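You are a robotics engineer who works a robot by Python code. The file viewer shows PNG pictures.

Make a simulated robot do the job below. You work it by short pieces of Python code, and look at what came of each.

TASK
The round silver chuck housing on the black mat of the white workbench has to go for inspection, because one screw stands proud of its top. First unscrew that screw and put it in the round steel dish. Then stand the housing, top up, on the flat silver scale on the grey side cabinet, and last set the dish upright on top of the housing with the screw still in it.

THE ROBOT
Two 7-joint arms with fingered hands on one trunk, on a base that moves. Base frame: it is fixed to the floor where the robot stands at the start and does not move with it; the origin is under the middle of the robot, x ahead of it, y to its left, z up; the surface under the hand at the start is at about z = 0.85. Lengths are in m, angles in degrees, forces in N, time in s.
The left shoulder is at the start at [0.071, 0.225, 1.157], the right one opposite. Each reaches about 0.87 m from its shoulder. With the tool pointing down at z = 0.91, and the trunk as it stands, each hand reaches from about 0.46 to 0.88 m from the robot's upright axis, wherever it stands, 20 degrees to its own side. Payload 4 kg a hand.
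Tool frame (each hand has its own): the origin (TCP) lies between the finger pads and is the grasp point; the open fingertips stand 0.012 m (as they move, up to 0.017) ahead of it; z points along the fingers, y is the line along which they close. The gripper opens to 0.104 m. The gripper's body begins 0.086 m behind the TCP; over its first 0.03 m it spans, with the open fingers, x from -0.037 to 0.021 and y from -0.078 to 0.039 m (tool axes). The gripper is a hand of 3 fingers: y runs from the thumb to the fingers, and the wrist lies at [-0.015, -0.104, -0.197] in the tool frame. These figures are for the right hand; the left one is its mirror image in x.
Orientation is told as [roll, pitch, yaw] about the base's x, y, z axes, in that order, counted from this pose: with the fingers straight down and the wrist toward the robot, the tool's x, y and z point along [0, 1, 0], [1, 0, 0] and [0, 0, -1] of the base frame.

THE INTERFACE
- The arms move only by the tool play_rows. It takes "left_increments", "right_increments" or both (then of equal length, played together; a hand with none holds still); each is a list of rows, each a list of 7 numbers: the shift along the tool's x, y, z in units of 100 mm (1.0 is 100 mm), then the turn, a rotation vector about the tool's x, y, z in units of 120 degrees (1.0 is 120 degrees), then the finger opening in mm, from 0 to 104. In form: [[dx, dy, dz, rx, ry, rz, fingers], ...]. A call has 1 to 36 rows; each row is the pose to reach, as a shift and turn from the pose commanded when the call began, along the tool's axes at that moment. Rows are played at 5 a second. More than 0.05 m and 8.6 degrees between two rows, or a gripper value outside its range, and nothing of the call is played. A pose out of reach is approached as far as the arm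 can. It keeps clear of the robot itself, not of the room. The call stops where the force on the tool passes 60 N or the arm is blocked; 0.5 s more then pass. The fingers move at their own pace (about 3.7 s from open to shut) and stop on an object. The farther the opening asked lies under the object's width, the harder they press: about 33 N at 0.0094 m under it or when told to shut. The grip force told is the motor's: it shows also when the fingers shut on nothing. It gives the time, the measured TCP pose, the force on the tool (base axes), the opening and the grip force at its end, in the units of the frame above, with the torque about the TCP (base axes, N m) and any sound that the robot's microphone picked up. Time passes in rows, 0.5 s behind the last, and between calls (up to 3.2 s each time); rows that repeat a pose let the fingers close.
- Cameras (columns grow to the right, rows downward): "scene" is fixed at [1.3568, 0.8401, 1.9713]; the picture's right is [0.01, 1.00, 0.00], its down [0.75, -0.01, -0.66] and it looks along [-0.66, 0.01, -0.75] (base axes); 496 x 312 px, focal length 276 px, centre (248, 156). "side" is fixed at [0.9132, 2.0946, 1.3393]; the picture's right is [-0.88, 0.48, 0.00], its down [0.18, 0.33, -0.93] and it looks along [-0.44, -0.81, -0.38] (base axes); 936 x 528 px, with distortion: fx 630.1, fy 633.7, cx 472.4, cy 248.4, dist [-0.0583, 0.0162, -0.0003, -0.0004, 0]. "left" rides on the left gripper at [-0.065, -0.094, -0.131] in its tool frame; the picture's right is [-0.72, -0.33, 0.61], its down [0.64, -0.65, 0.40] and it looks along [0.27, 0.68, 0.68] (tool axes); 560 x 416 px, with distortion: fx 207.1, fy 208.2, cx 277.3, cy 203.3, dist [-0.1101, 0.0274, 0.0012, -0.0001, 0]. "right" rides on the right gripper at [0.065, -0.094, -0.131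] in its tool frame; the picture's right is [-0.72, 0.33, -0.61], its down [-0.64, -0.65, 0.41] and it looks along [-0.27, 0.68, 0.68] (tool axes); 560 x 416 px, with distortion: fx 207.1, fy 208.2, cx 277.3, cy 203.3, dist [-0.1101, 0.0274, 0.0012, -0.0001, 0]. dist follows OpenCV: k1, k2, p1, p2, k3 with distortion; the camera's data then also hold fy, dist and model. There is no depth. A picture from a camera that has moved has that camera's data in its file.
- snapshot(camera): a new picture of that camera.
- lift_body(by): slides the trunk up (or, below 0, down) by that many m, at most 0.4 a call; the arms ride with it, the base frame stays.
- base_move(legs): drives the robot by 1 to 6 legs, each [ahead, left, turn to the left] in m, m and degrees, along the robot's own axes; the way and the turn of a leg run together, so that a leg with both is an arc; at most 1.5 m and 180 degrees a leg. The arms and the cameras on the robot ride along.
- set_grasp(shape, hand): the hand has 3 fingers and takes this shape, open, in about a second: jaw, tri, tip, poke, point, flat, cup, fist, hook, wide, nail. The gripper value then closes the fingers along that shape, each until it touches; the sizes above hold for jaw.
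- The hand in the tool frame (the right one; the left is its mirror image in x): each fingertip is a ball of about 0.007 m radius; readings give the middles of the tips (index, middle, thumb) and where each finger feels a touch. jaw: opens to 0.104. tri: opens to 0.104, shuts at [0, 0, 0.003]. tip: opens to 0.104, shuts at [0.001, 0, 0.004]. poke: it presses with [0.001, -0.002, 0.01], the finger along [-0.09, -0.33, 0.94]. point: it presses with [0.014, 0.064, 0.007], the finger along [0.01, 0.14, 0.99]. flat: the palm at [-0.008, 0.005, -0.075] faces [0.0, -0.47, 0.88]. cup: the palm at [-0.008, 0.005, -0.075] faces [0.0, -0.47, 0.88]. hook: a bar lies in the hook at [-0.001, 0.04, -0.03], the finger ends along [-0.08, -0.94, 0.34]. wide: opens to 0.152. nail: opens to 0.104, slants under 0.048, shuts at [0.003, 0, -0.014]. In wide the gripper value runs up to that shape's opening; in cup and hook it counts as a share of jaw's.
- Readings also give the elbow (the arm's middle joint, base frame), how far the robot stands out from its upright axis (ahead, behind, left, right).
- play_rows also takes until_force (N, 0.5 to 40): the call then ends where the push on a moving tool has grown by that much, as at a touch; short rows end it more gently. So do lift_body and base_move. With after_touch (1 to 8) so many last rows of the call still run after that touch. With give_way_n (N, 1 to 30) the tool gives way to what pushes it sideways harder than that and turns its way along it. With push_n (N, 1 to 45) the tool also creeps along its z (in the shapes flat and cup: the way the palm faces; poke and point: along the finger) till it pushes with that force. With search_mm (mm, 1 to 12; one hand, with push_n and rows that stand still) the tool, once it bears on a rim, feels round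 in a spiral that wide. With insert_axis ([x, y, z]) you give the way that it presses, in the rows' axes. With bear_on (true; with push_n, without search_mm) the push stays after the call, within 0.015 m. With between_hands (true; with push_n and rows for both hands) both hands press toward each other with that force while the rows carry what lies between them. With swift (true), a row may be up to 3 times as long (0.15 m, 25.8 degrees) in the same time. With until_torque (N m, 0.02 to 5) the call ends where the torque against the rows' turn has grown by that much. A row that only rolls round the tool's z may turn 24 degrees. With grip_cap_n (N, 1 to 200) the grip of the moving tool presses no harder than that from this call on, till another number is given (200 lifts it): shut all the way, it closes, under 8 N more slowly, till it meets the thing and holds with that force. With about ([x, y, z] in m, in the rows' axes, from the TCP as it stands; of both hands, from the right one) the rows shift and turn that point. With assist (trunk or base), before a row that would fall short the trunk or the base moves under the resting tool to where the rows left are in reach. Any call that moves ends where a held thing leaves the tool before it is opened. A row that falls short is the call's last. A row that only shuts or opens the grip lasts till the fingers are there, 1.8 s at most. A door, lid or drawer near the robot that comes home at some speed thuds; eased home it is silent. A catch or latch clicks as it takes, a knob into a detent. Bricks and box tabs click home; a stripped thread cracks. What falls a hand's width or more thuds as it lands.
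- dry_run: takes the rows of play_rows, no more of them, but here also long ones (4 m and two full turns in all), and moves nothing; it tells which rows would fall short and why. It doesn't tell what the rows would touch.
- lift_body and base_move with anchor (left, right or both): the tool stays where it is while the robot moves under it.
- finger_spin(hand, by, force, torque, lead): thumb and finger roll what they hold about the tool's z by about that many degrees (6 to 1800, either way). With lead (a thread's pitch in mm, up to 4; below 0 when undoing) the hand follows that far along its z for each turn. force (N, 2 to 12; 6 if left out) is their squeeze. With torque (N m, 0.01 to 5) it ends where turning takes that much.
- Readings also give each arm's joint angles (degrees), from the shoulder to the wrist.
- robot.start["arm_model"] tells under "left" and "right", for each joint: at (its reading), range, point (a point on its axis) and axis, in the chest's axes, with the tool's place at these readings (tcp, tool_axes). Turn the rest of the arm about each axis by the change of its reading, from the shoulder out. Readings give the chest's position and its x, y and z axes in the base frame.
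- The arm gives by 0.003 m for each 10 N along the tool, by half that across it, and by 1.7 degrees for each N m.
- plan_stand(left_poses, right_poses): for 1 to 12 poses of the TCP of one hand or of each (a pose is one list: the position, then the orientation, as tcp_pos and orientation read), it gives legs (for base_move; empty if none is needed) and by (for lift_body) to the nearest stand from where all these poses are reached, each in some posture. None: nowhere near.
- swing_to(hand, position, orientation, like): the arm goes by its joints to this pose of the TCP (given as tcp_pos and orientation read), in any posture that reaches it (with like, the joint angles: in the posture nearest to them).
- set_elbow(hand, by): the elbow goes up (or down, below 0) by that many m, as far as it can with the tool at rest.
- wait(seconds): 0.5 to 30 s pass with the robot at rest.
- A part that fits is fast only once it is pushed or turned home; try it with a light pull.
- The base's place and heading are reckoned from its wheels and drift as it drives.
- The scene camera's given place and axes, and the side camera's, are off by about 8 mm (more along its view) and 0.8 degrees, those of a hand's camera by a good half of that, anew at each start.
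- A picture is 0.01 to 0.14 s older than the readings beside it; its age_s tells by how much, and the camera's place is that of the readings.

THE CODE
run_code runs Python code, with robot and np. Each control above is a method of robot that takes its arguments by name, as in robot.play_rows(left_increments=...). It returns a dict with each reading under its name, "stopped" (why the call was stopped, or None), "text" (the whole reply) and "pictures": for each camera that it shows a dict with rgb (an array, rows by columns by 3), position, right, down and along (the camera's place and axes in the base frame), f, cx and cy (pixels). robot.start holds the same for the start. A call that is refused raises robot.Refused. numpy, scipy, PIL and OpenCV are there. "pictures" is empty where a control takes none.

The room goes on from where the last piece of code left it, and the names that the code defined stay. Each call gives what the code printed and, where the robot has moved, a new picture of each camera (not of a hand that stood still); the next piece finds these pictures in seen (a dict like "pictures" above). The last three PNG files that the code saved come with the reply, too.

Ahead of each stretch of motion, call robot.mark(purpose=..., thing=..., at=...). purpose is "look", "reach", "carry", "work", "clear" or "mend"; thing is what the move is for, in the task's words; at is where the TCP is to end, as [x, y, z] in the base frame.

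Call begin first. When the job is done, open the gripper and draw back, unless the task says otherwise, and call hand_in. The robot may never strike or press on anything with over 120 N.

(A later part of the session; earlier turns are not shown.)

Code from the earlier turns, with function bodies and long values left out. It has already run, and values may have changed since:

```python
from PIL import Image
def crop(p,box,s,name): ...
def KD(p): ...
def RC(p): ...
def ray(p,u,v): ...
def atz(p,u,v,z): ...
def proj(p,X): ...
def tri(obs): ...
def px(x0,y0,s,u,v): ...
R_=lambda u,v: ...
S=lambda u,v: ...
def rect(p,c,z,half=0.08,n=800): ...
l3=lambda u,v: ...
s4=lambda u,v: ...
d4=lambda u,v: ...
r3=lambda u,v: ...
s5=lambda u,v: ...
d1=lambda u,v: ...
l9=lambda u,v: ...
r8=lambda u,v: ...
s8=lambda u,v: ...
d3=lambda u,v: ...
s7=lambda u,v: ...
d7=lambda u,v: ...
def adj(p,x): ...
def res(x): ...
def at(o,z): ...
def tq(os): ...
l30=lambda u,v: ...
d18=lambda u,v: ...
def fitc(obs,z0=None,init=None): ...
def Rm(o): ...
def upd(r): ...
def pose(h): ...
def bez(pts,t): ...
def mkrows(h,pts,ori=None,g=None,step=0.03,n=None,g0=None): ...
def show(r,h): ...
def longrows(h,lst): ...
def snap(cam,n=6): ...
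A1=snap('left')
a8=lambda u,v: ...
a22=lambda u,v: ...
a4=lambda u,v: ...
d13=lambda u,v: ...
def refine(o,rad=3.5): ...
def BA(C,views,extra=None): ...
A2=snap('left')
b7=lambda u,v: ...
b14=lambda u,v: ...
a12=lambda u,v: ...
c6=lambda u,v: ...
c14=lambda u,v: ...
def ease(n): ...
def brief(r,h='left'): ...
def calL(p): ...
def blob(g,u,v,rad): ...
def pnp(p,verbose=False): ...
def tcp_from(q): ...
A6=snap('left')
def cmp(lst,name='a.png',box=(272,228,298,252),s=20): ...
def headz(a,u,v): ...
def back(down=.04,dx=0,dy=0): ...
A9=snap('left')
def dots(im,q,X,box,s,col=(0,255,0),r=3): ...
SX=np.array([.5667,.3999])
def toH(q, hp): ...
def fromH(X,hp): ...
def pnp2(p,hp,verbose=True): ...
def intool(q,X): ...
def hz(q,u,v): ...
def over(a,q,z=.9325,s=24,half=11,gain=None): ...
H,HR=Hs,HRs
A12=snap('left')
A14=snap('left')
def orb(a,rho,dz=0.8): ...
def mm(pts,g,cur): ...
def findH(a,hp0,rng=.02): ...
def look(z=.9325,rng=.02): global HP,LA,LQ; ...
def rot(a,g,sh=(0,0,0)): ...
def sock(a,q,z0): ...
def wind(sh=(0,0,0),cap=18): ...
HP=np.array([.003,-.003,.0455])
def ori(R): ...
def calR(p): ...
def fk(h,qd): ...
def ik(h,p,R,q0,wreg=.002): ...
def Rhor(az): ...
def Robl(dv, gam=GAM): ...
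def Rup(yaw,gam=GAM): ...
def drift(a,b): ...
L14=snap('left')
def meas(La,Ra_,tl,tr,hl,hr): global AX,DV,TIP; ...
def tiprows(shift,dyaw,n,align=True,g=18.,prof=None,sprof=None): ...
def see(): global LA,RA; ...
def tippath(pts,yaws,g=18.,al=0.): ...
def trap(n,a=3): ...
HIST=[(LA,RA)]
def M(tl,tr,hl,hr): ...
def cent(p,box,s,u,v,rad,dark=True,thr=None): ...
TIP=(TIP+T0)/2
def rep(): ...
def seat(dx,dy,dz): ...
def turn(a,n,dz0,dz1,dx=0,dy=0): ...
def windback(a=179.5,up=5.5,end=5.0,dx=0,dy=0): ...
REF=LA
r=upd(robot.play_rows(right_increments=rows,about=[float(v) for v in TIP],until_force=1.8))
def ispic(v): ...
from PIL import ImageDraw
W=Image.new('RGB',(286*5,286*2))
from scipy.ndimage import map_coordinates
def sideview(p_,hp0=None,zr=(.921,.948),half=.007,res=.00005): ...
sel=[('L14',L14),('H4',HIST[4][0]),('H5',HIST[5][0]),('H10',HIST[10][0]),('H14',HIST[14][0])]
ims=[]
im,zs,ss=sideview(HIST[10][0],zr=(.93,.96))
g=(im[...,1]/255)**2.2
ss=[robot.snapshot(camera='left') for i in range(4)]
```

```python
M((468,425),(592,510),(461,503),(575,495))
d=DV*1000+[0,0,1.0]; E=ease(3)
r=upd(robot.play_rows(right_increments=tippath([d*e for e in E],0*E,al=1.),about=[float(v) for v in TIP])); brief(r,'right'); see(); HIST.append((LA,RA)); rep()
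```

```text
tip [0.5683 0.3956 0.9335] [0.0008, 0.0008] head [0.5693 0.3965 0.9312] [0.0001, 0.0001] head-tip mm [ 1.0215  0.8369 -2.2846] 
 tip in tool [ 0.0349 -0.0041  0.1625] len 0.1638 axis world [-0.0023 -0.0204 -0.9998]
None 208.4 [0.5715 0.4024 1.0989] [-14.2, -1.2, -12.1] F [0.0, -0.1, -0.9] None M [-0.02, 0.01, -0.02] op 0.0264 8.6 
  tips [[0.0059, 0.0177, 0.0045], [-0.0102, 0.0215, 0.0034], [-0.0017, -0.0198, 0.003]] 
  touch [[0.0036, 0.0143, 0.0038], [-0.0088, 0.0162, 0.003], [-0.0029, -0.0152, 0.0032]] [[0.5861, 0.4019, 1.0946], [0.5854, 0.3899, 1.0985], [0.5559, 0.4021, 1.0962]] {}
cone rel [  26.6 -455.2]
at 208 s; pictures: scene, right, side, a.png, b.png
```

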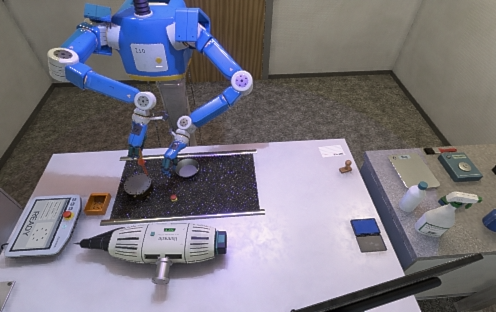

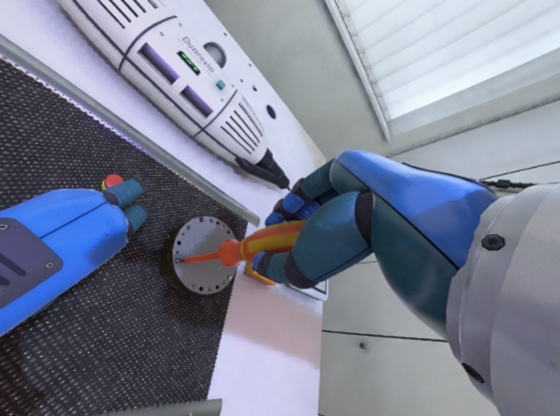

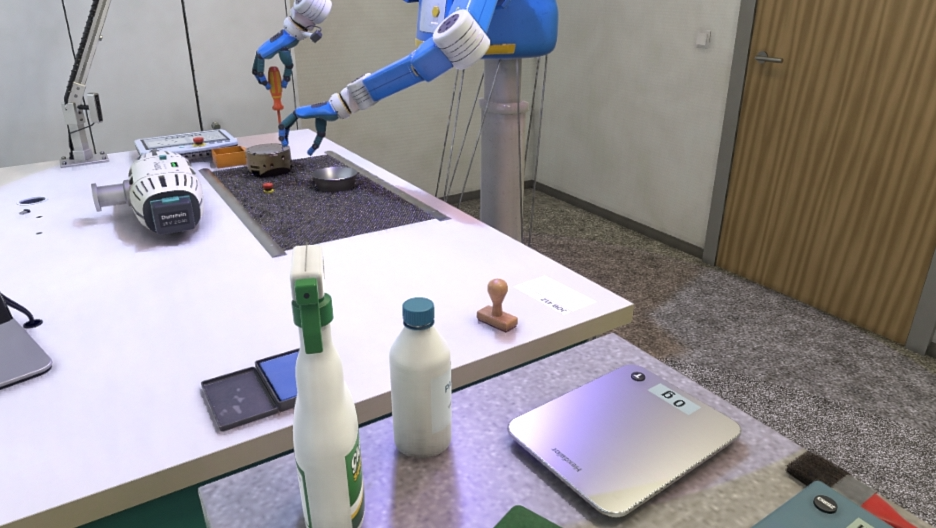

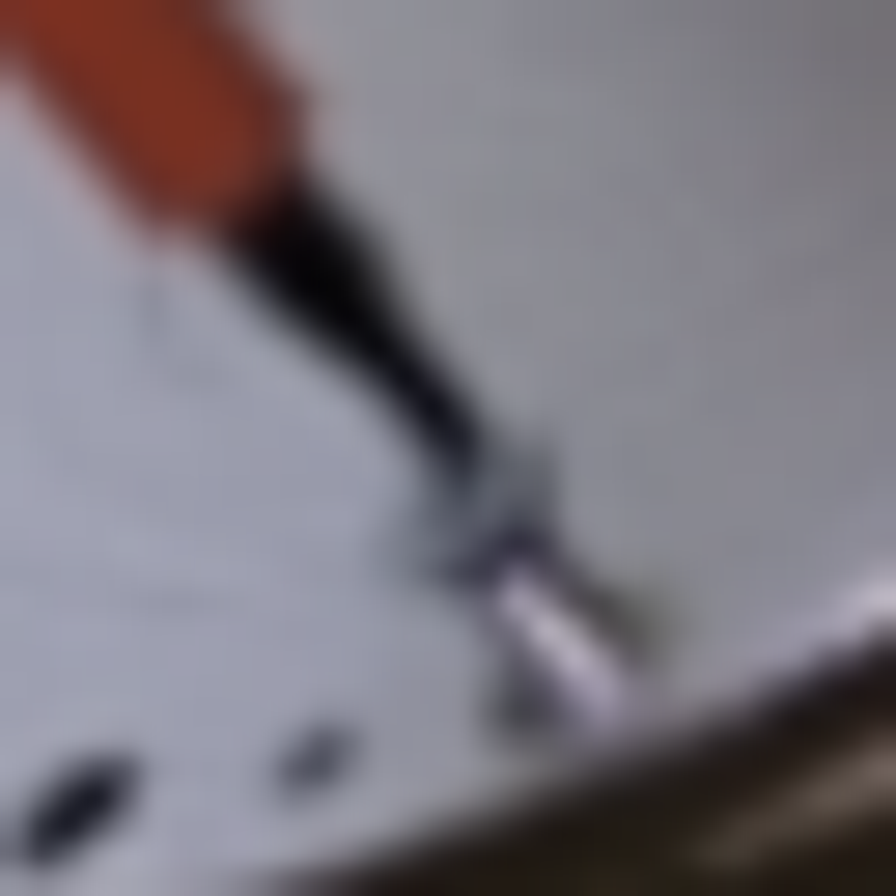

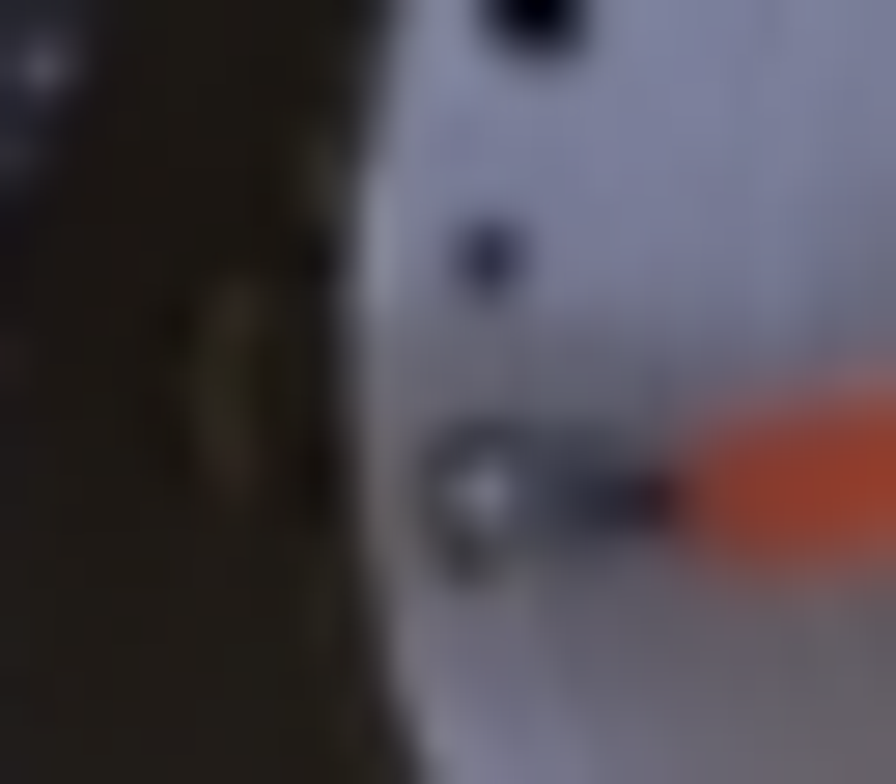

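```python
M((466,457),(590,503),(460,511),(578,497))
def dip(dx,dy,dz):
    n=int(np.ceil(dz/.85))
    rows=tippath([(dx*.6,dy*.6,0.2),(dx,dy,0.)]+[(dx,dy,-dz*(i+1)/n) for i in range(n)],np.r_[0,0,np.arange(n)*.8])
    r=upd(robot.play_rows(right_increments=rows,about=[float(v) for v in TIP],until_force=1.8)); brief(r,'right'); see(); HIST.append((LA,RA)); rep()
dip(DV[0]*800,DV[1]*900,-DV[2]*1000+3.3)
```

```text
tip [0.5678 0.3963 0.9331] [0.0009, 0.0009] head [0.5683 0.397  0.9316] [0.0003, 0.0003] head-tip mm [ 0.5131  0.6417 -1.4422] 
 tip in tool [ 0.0353 -0.0042  0.1614] len 0.1628 axis world [-0.001  -0.0006 -1.    ]
stopped in row 8 (right hand): the force on the tool changed by as much as was asked; the commanded pose now lies on the row's line, as far along as the tool got 210.8 [0.5723 0.4027 1.0939] [-14.0, -1.1, -8.7] F [0.4, 0.4, 0.1] None M [-0.02, 0.02, -0.02] op 0.0262 8.2 
  tips [[0.0059, 0.0177, 0.0045], [-0.0102, 0.0215, 0.0034], [-0.0017, -0.0198, 0.003]] 
  touch [[0.0033, 0.014, 0.0038], [-0.0093, 0.0165, 0.0035], [-0.0029, -0.0149, 0.0033]] [[0.5866, 0.4028, 1.0897], [0.5871, 0.3904, 1.0931], [0.5571, 0.4014, 1.0911]] {}
cone rel [  48.1 -382.1]
at 211 s; pictures: scene, right, side, a.png, b.png
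```

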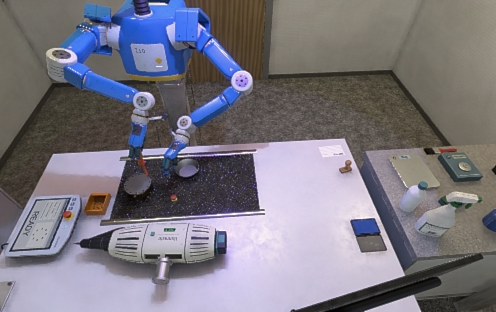

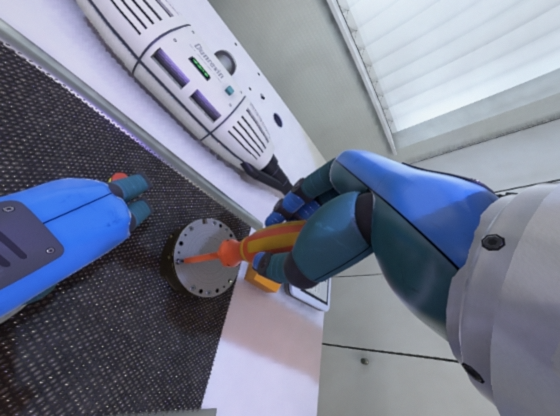

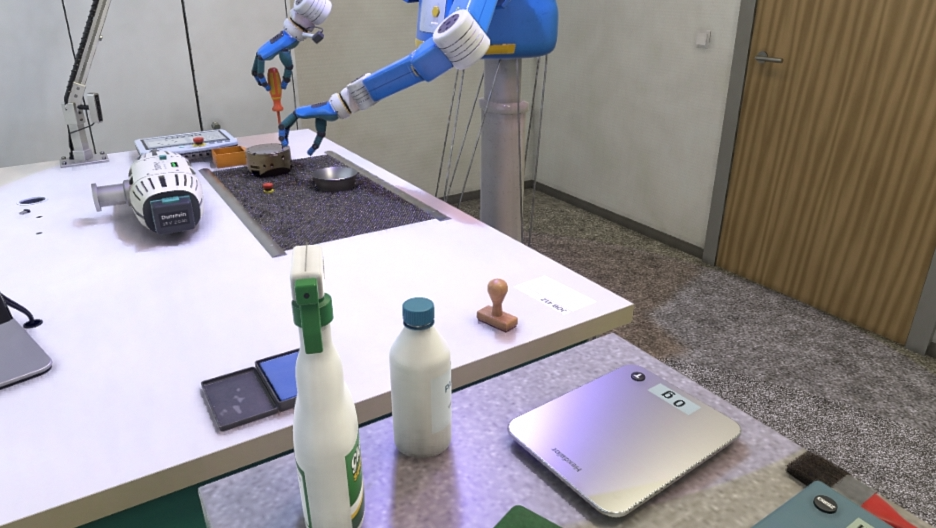

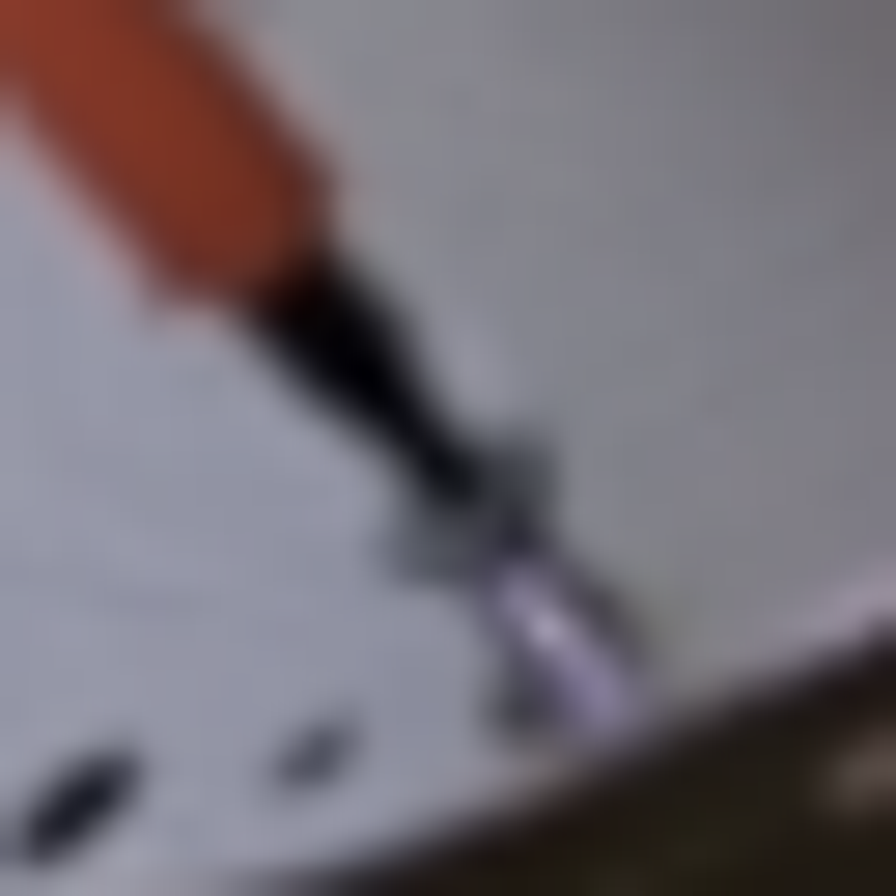

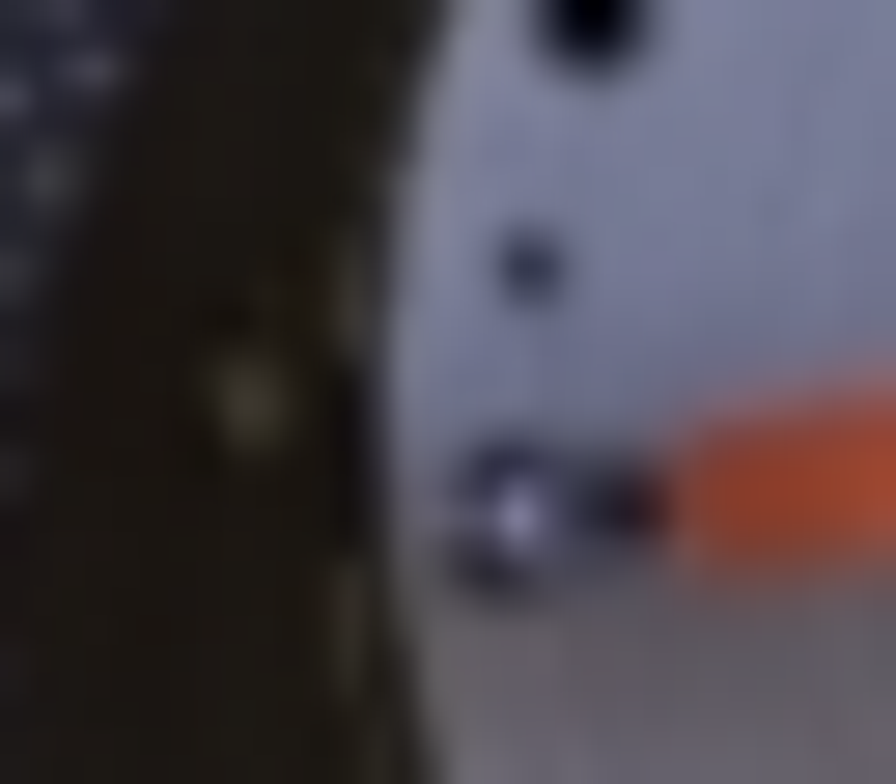

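```python
pts=[(0,0,-.2),(0,0,-.5),(0,0,-1),(0,0,-1.8),(0,0,-2.6),(0,0,-3.2)]+[(0,0,-3.4)]*9
rows=tippath(pts,np.r_[np.zeros(6),45*trap(9)])
r=upd(robot.play_rows(right_increments=rows,about=[float(v) for v in TIP],grip_cap_n=14,until_torque=0.25)); brief(r,'right'); see(); HIST.append((LA,RA)); rep(); print(r['text'].split('chest axes')[1])
```

```text
None 214.0 [0.5656 0.4047 1.0946] [-14.6, -1.4, 35.7] F [-1.2, 1.0, 5.2] None M [-0.03, 0.02, -0.02] op 0.0253 14.4 
  tips [[0.0056, 0.0168, 0.0046], [-0.0099, 0.0214, 0.0033], [0.0005, -0.0186, 0.0025]] 
  touch [[0.0032, 0.0134, 0.0031], [-0.0085, 0.0156, 0.002], [-0.0026, -0.0149, 0.0033]] [[0.5752, 0.4145, 1.0911], [0.5834, 0.4067, 1.0952], [0.5555, 0.3933, 1.0917]] {}
cone rel [  31.  -378.7]
: [[1.0, 0.002, -0.0018], [-0.002, 1.0, -0.0008], [0.0018, 0.0008, 1.0]]
at 214 s; pictures: scene, right, side, a.png, b.png
```

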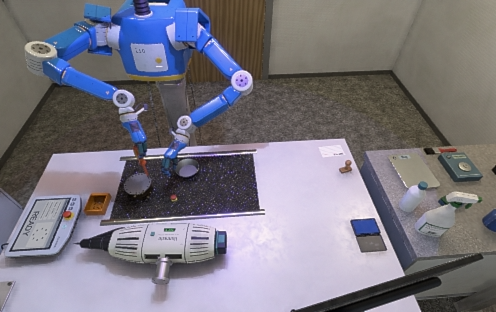

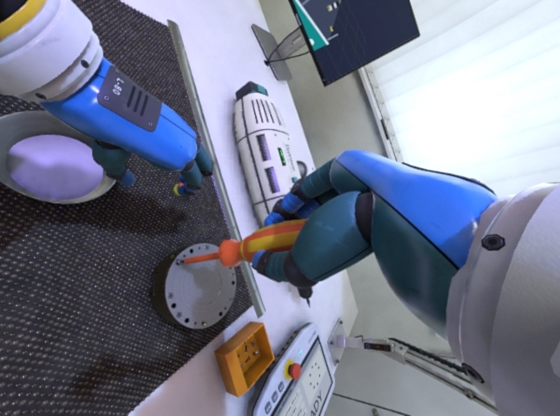

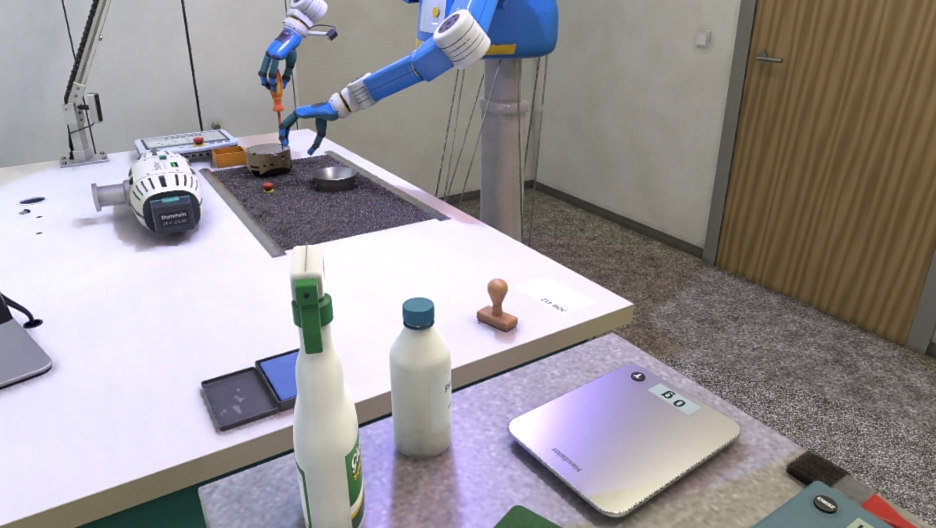

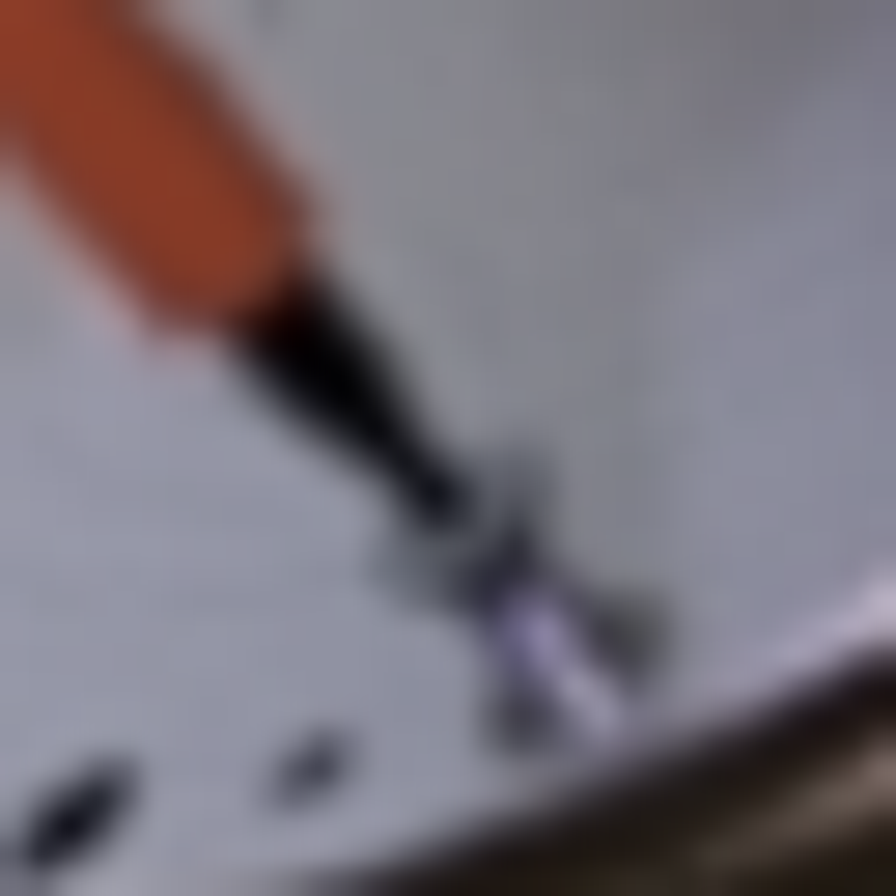

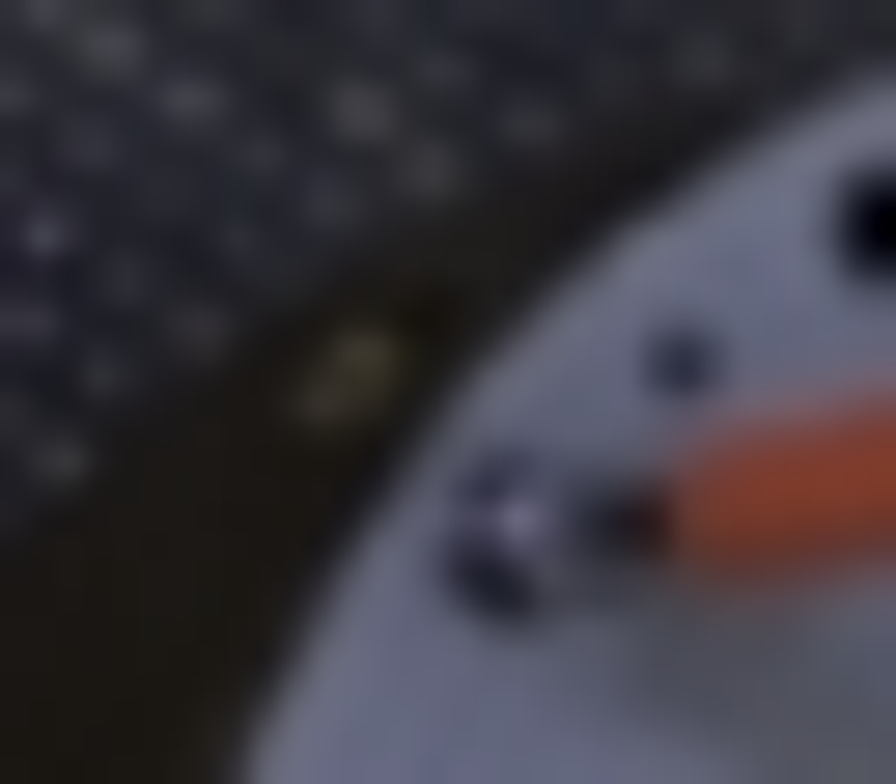

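```python
def avgFM(n=4,h='right'):
    rs=[robot.wait(seconds=0.5) for i in range(n)]; upd(rs[-1])
    F=np.array([x[h+'_wrist_force'] for x in rs]); Mm=np.array([x[h+'_moment'] for x in rs]); print('F',F.mean(0).round(2),'M',Mm.mean(0).round(3),Mm[:,2])
pts=[(0,0,-.8),(0,0,-1.6),(0,0,-2.4),(0,0,-3.0)]+[(0,0,-3.2)]*10
rows=tippath(pts,np.r_[np.zeros(2),70*trap(12)])
r=upd(robot.play_rows(right_increments=rows,about=[float(v) for v in TIP],until_torque=0.25)); brief(r,'right'); avgFM(); see(); HIST.append((LA,RA)); rep(); print(r['text'].split('chest axes')[1])
```

```text
None 217.2 [0.5647 0.3962 1.0946] [-14.6, -2.4, 105.9] F [1.0, -0.2, 9.0] None M [0.01, 0.01, -0.09] op 0.025 14.4 
  tips [[0.0056, 0.0168, 0.0046], [-0.0109, 0.0193, 0.0028], [0.0011, -0.0192, 0.0027]] 
  touch [[0.0041, 0.0128, 0.0045], [-0.0091, 0.0158, 0.0019], [-0.0018, -0.0136, 0.003]] [[0.5584, 0.4079, 1.0898], [0.5693, 0.4139, 1.0957], [0.5708, 0.3839, 1.0916]] {}
F [-0.05 -0.28  9.4 ] M [ 0.022 -0.002 -0.03 ] [-0.03 -0.03 -0.02 -0.04]
cone rel [  24.8 -366.8]
: [[1.0, 0.0019, -0.0014], [-0.0019, 1.0, -0.0004], [0.0014, 0.0004, 1.0]]
at 219 s; pictures: scene, right, side, a.png, b.png
```

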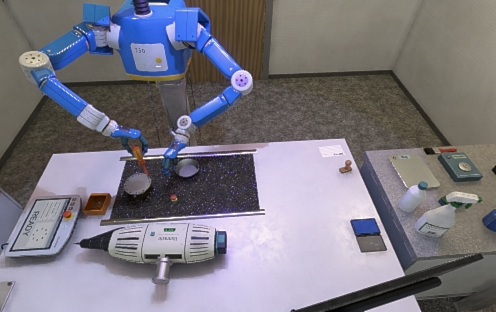

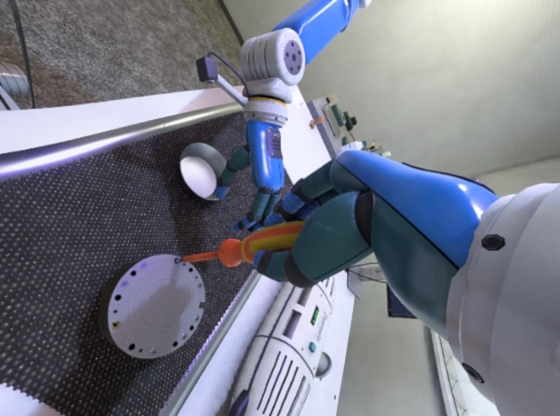

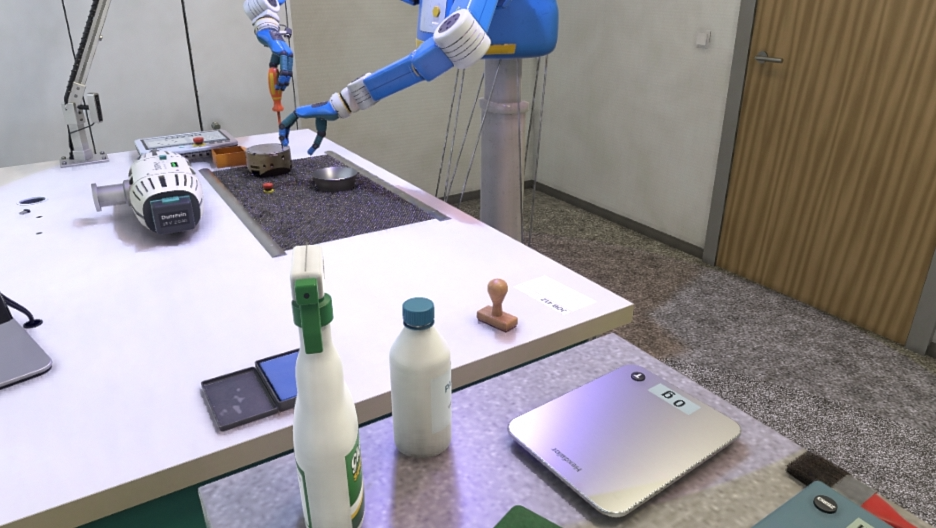

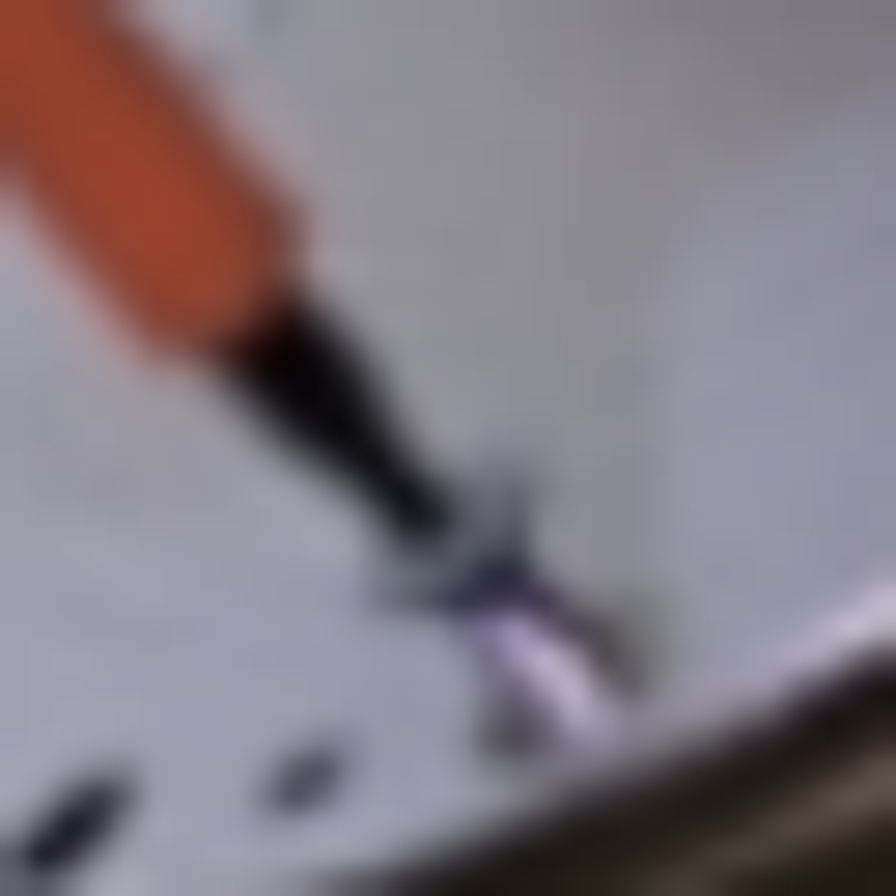

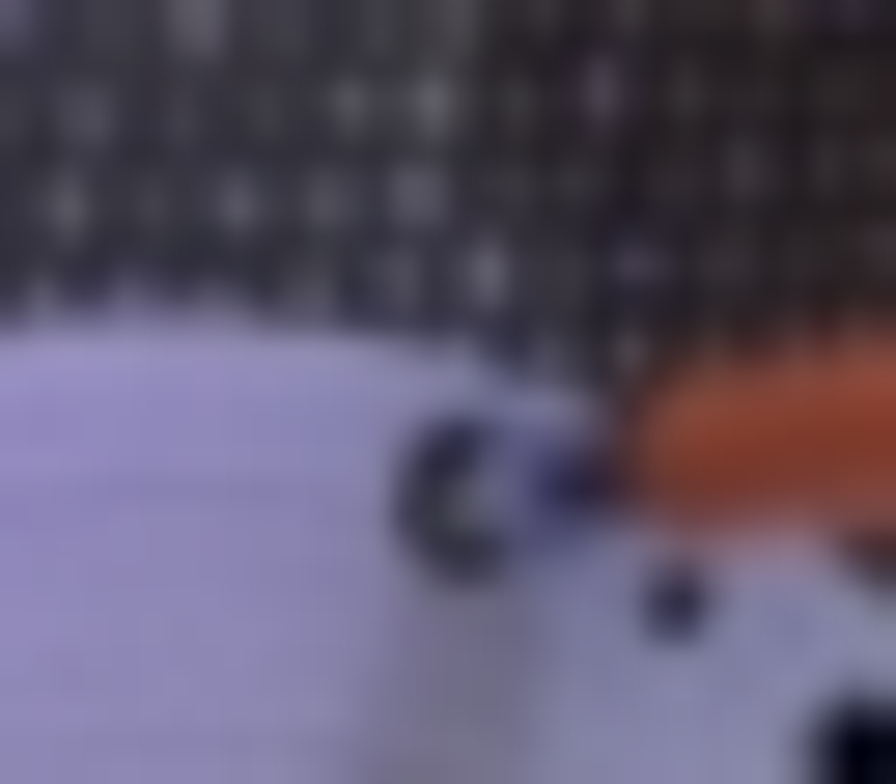

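```python
im,zs,ss=sideview(LA,zr=(.921,.955)); ims=[np.clip(im*1.5,0,255).astype(np.uint8)]
pts=[(0,0,0),(0,0,0),(0,0,0),(0,0,0.6),(0,0,1.8),(0,0,3.0),(0,0,4.2),(0,0,4.8)]+[(0,0,4.8)]*5
rows=tippath(pts,68*trap(13))
r=upd(robot.play_rows(right_increments=rows,about=[float(v) for v in TIP],until_torque=0.25)); brief(r,'right'); avgFM(3); see(); HIST.append((LA,RA)); rep()
for p_ in (LA,HIST[10][0],HIST[12][0],HIST[3][0]):
    im,zs,ss=sideview(p_,zr=(.921,.955)); ims.append(np.clip(im*1.5,0,255).astype(np.uint8))
o=np.hstack(ims)
for z in (.9241,.9325,.944): o[np.abs(zs-z).argmin(),::6]=(255,255,0)
Image.fromarray(o).save('c.png')
```

```text
None 222.3 [0.5723 0.394  1.0939] [-14.2, -2.4, 173.9] F [0.0, -0.5, 1.4] None M [-0.02, 0.05, -0.03] op 0.0249 13.5 
  tips [[0.0056, 0.0168, 0.0046], [-0.0107, 0.0217, 0.003], [-0.0009, -0.0193, 0.0026]] 
  touch [[0.0026, 0.0127, 0.0034], [-0.0087, 0.0152, 0.0035], [-0.0026, -0.014, 0.0035]] [[0.5593, 0.3937, 1.0905], [0.5581, 0.4049, 1.0933], [0.5865, 0.3959, 1.0906]] {}
F [-0.77 -0.13  2.07] M [-0.007  0.043  0.007] [ 0.    0.03 -0.01]
cone rel [  20.2 -370. ]
at 224 s; pictures: scene, right, side, a.png, b.png, c.png
```

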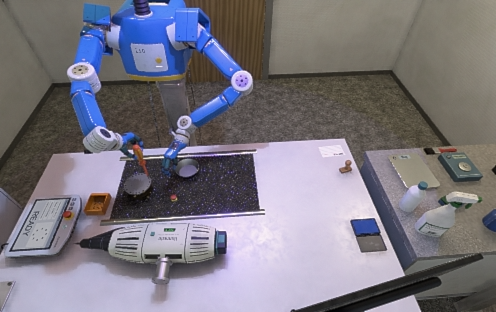

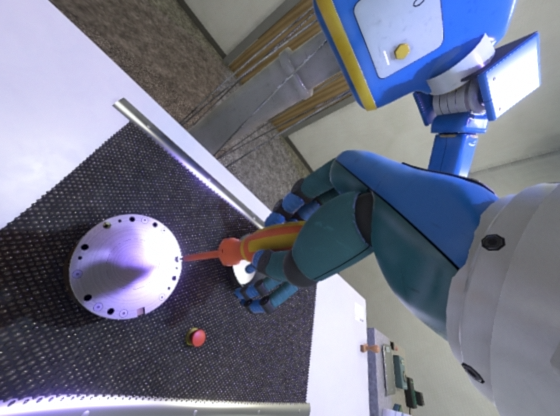

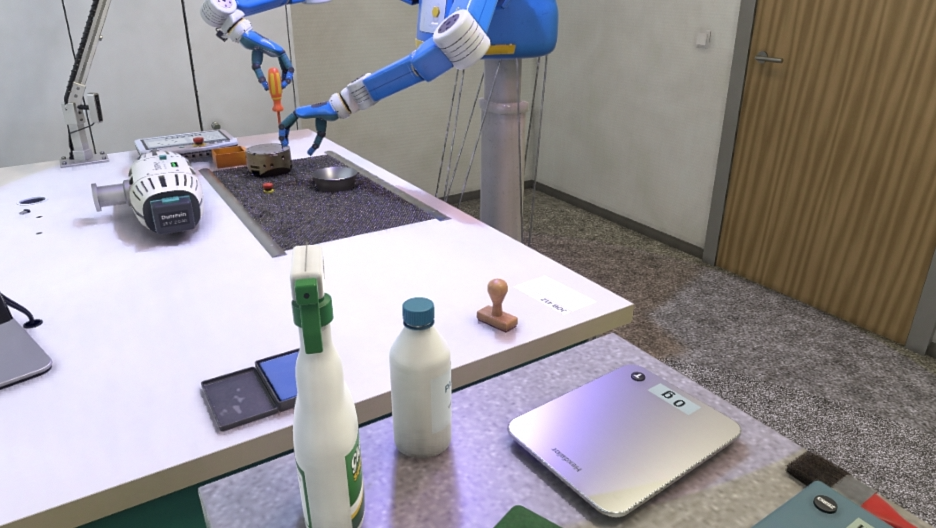

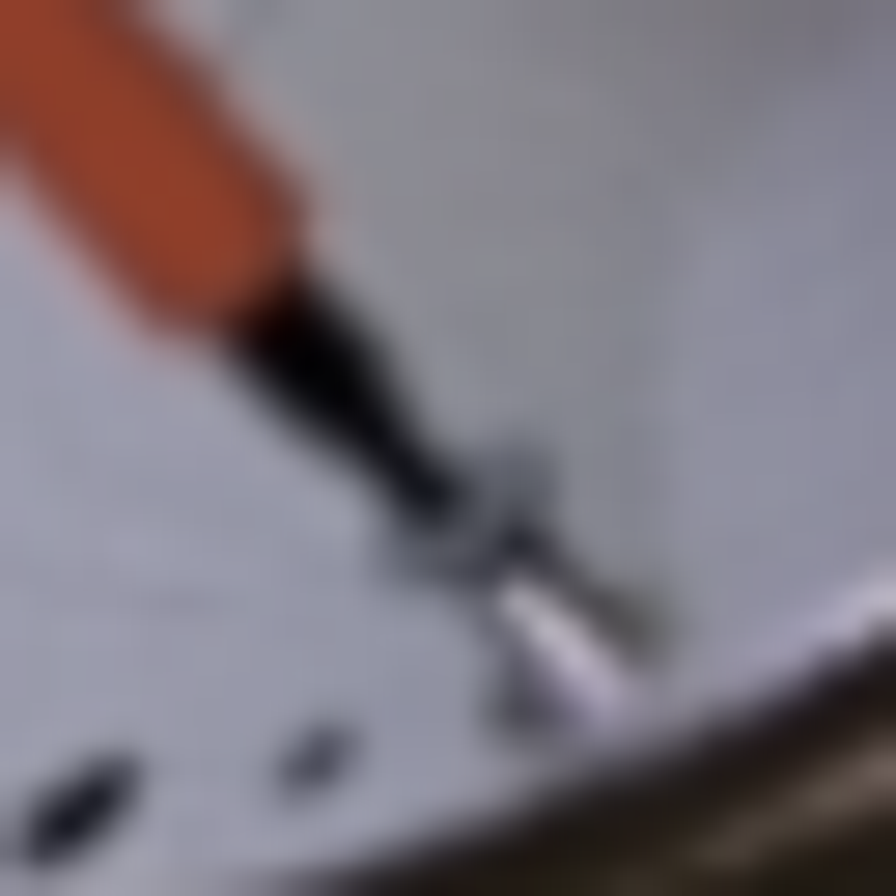

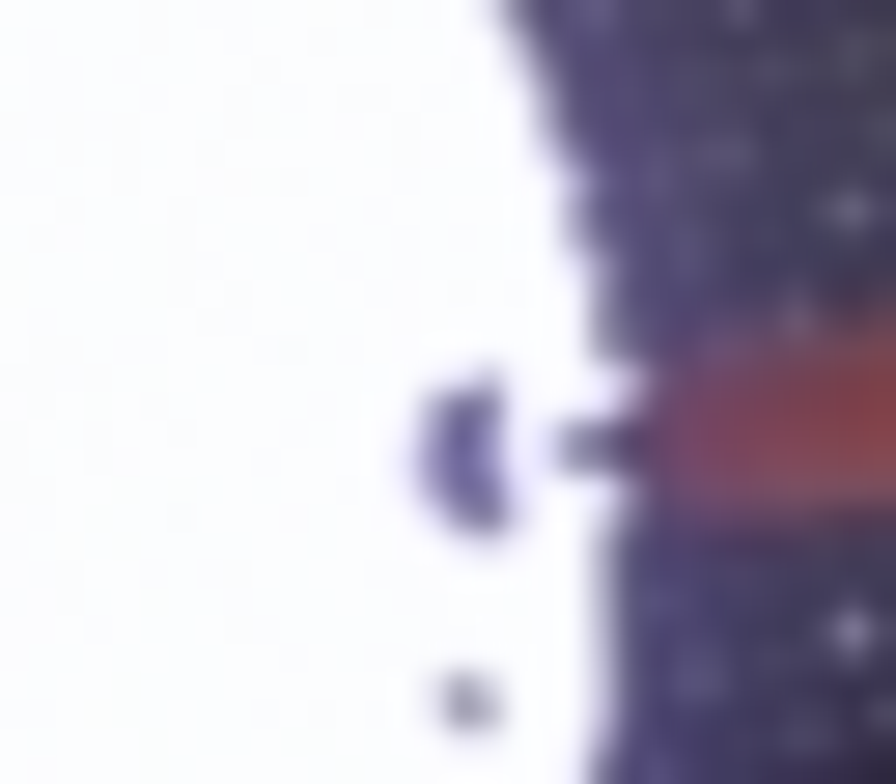

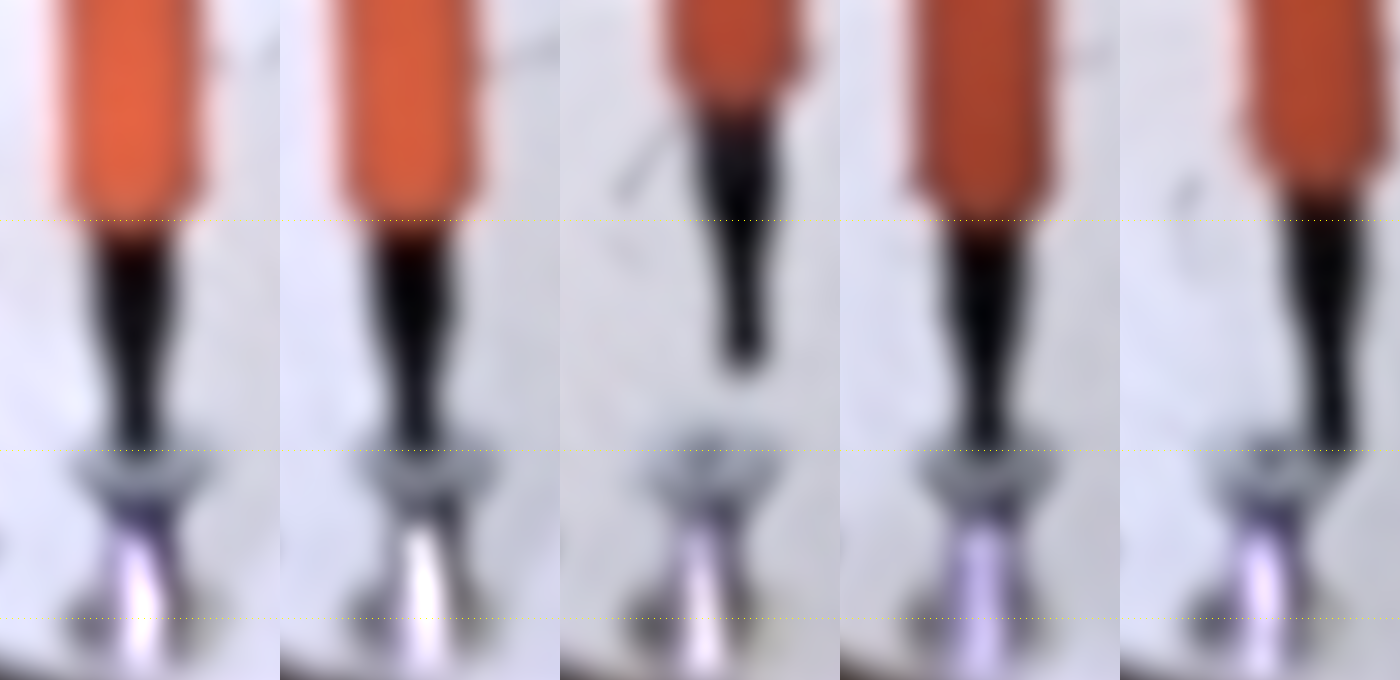

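```python
windback(188,6.5,5.6)
```

```text
None 229.7 [0.5692 0.4035 1.0997] [-14.1, -2.6, -14.1] F [-0.3, -0.5, -0.2] None M [-0.03, 0.03, 0.01] op 0.0238 14.2 
  tips [[0.0056, 0.0168, 0.0046], [-0.0114, 0.0212, 0.0042], [0.0005, -0.0187, 0.0037]] 
  touch [[0.0029, 0.0132, 0.0037], [-0.0095, 0.0173, 0.0039], [-0.0026, -0.0142, 0.0023]] [[0.5826, 0.4021, 1.096], [0.5836, 0.3894, 1.099], [0.5548, 0.4039, 1.0975]] {}
[91.0, 23.3, -91.6, 89.5, 55.6, -91.1, 98.8]
cone rel [ -51.5 -428.6]
at 230 s; pictures: scene, right, side, a.png, b.png
```

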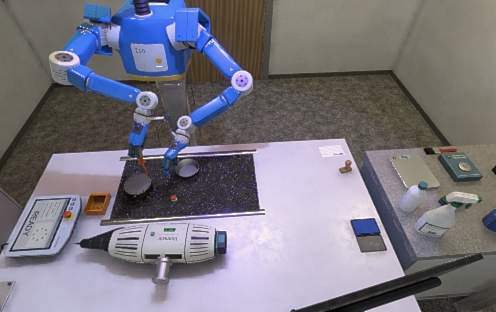

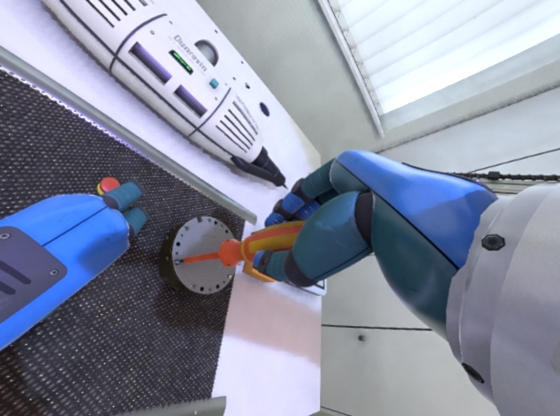

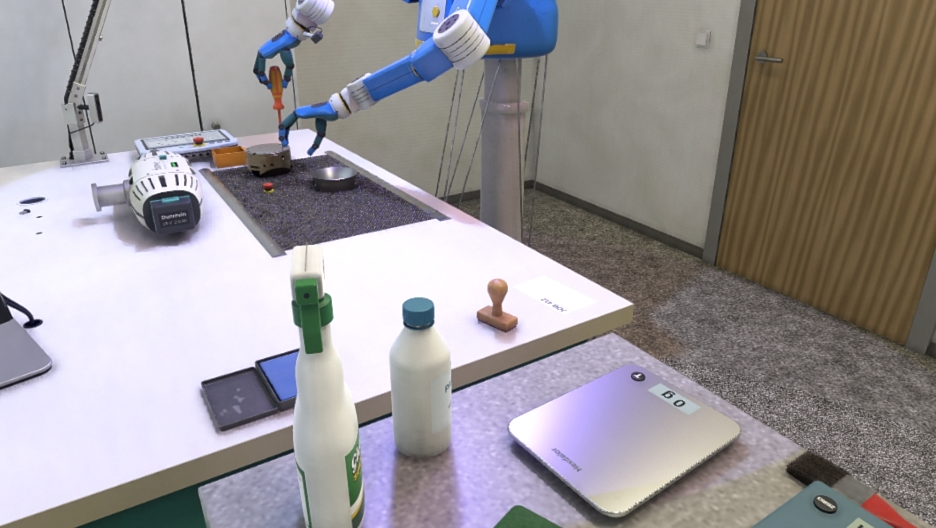

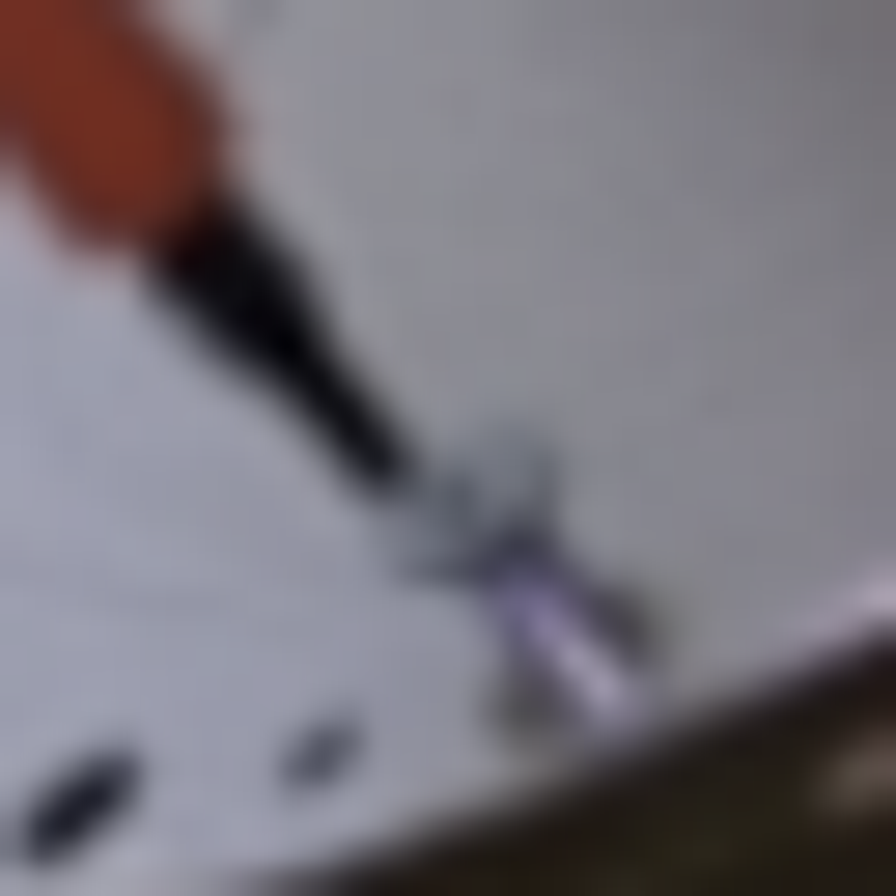

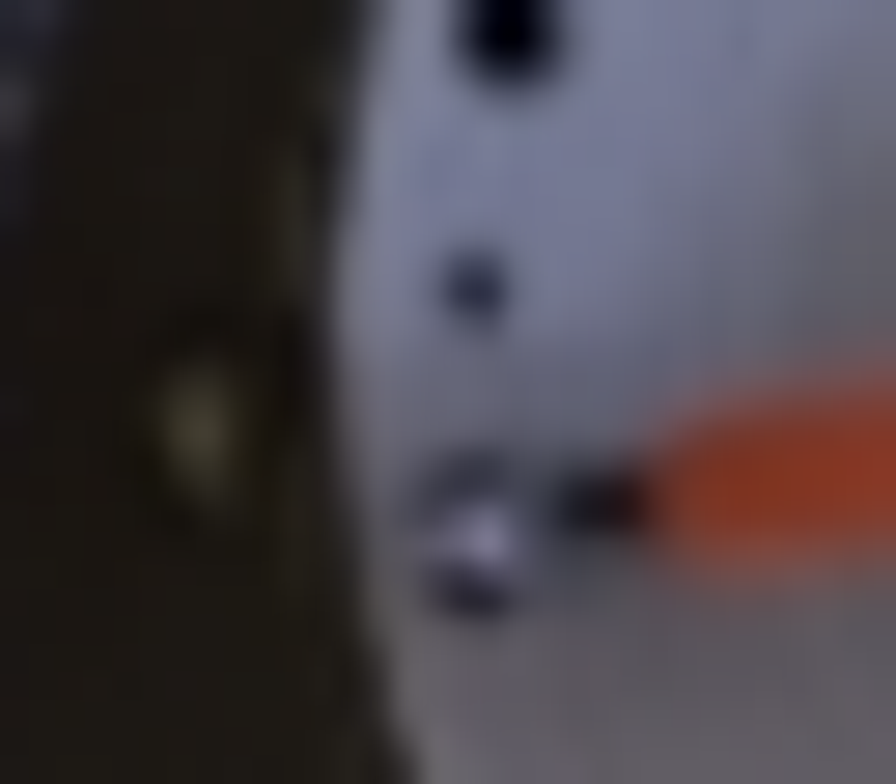

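```python
ims=[]
for i in (0,13,18,19,17,20):
    q_=calR(HIST[i][1]); im=rect(q_,[0.601,0.3535],0.9241,0.07,460); im=np.array(im); ims.append(np.clip(im*(190/np.percentile(im,85)),0,255).astype(np.uint8))
Image.fromarray(np.vstack([np.hstack(ims[:3]),np.hstack(ims[3:])])).save('a.png')
crop(LA,(290,100,430,230),8,'b.png'); crop(snap('side'),(235,50,325,190),8,'c.png')
```

```text
at 230 s; pictures: a.png, b.png, c.png
```

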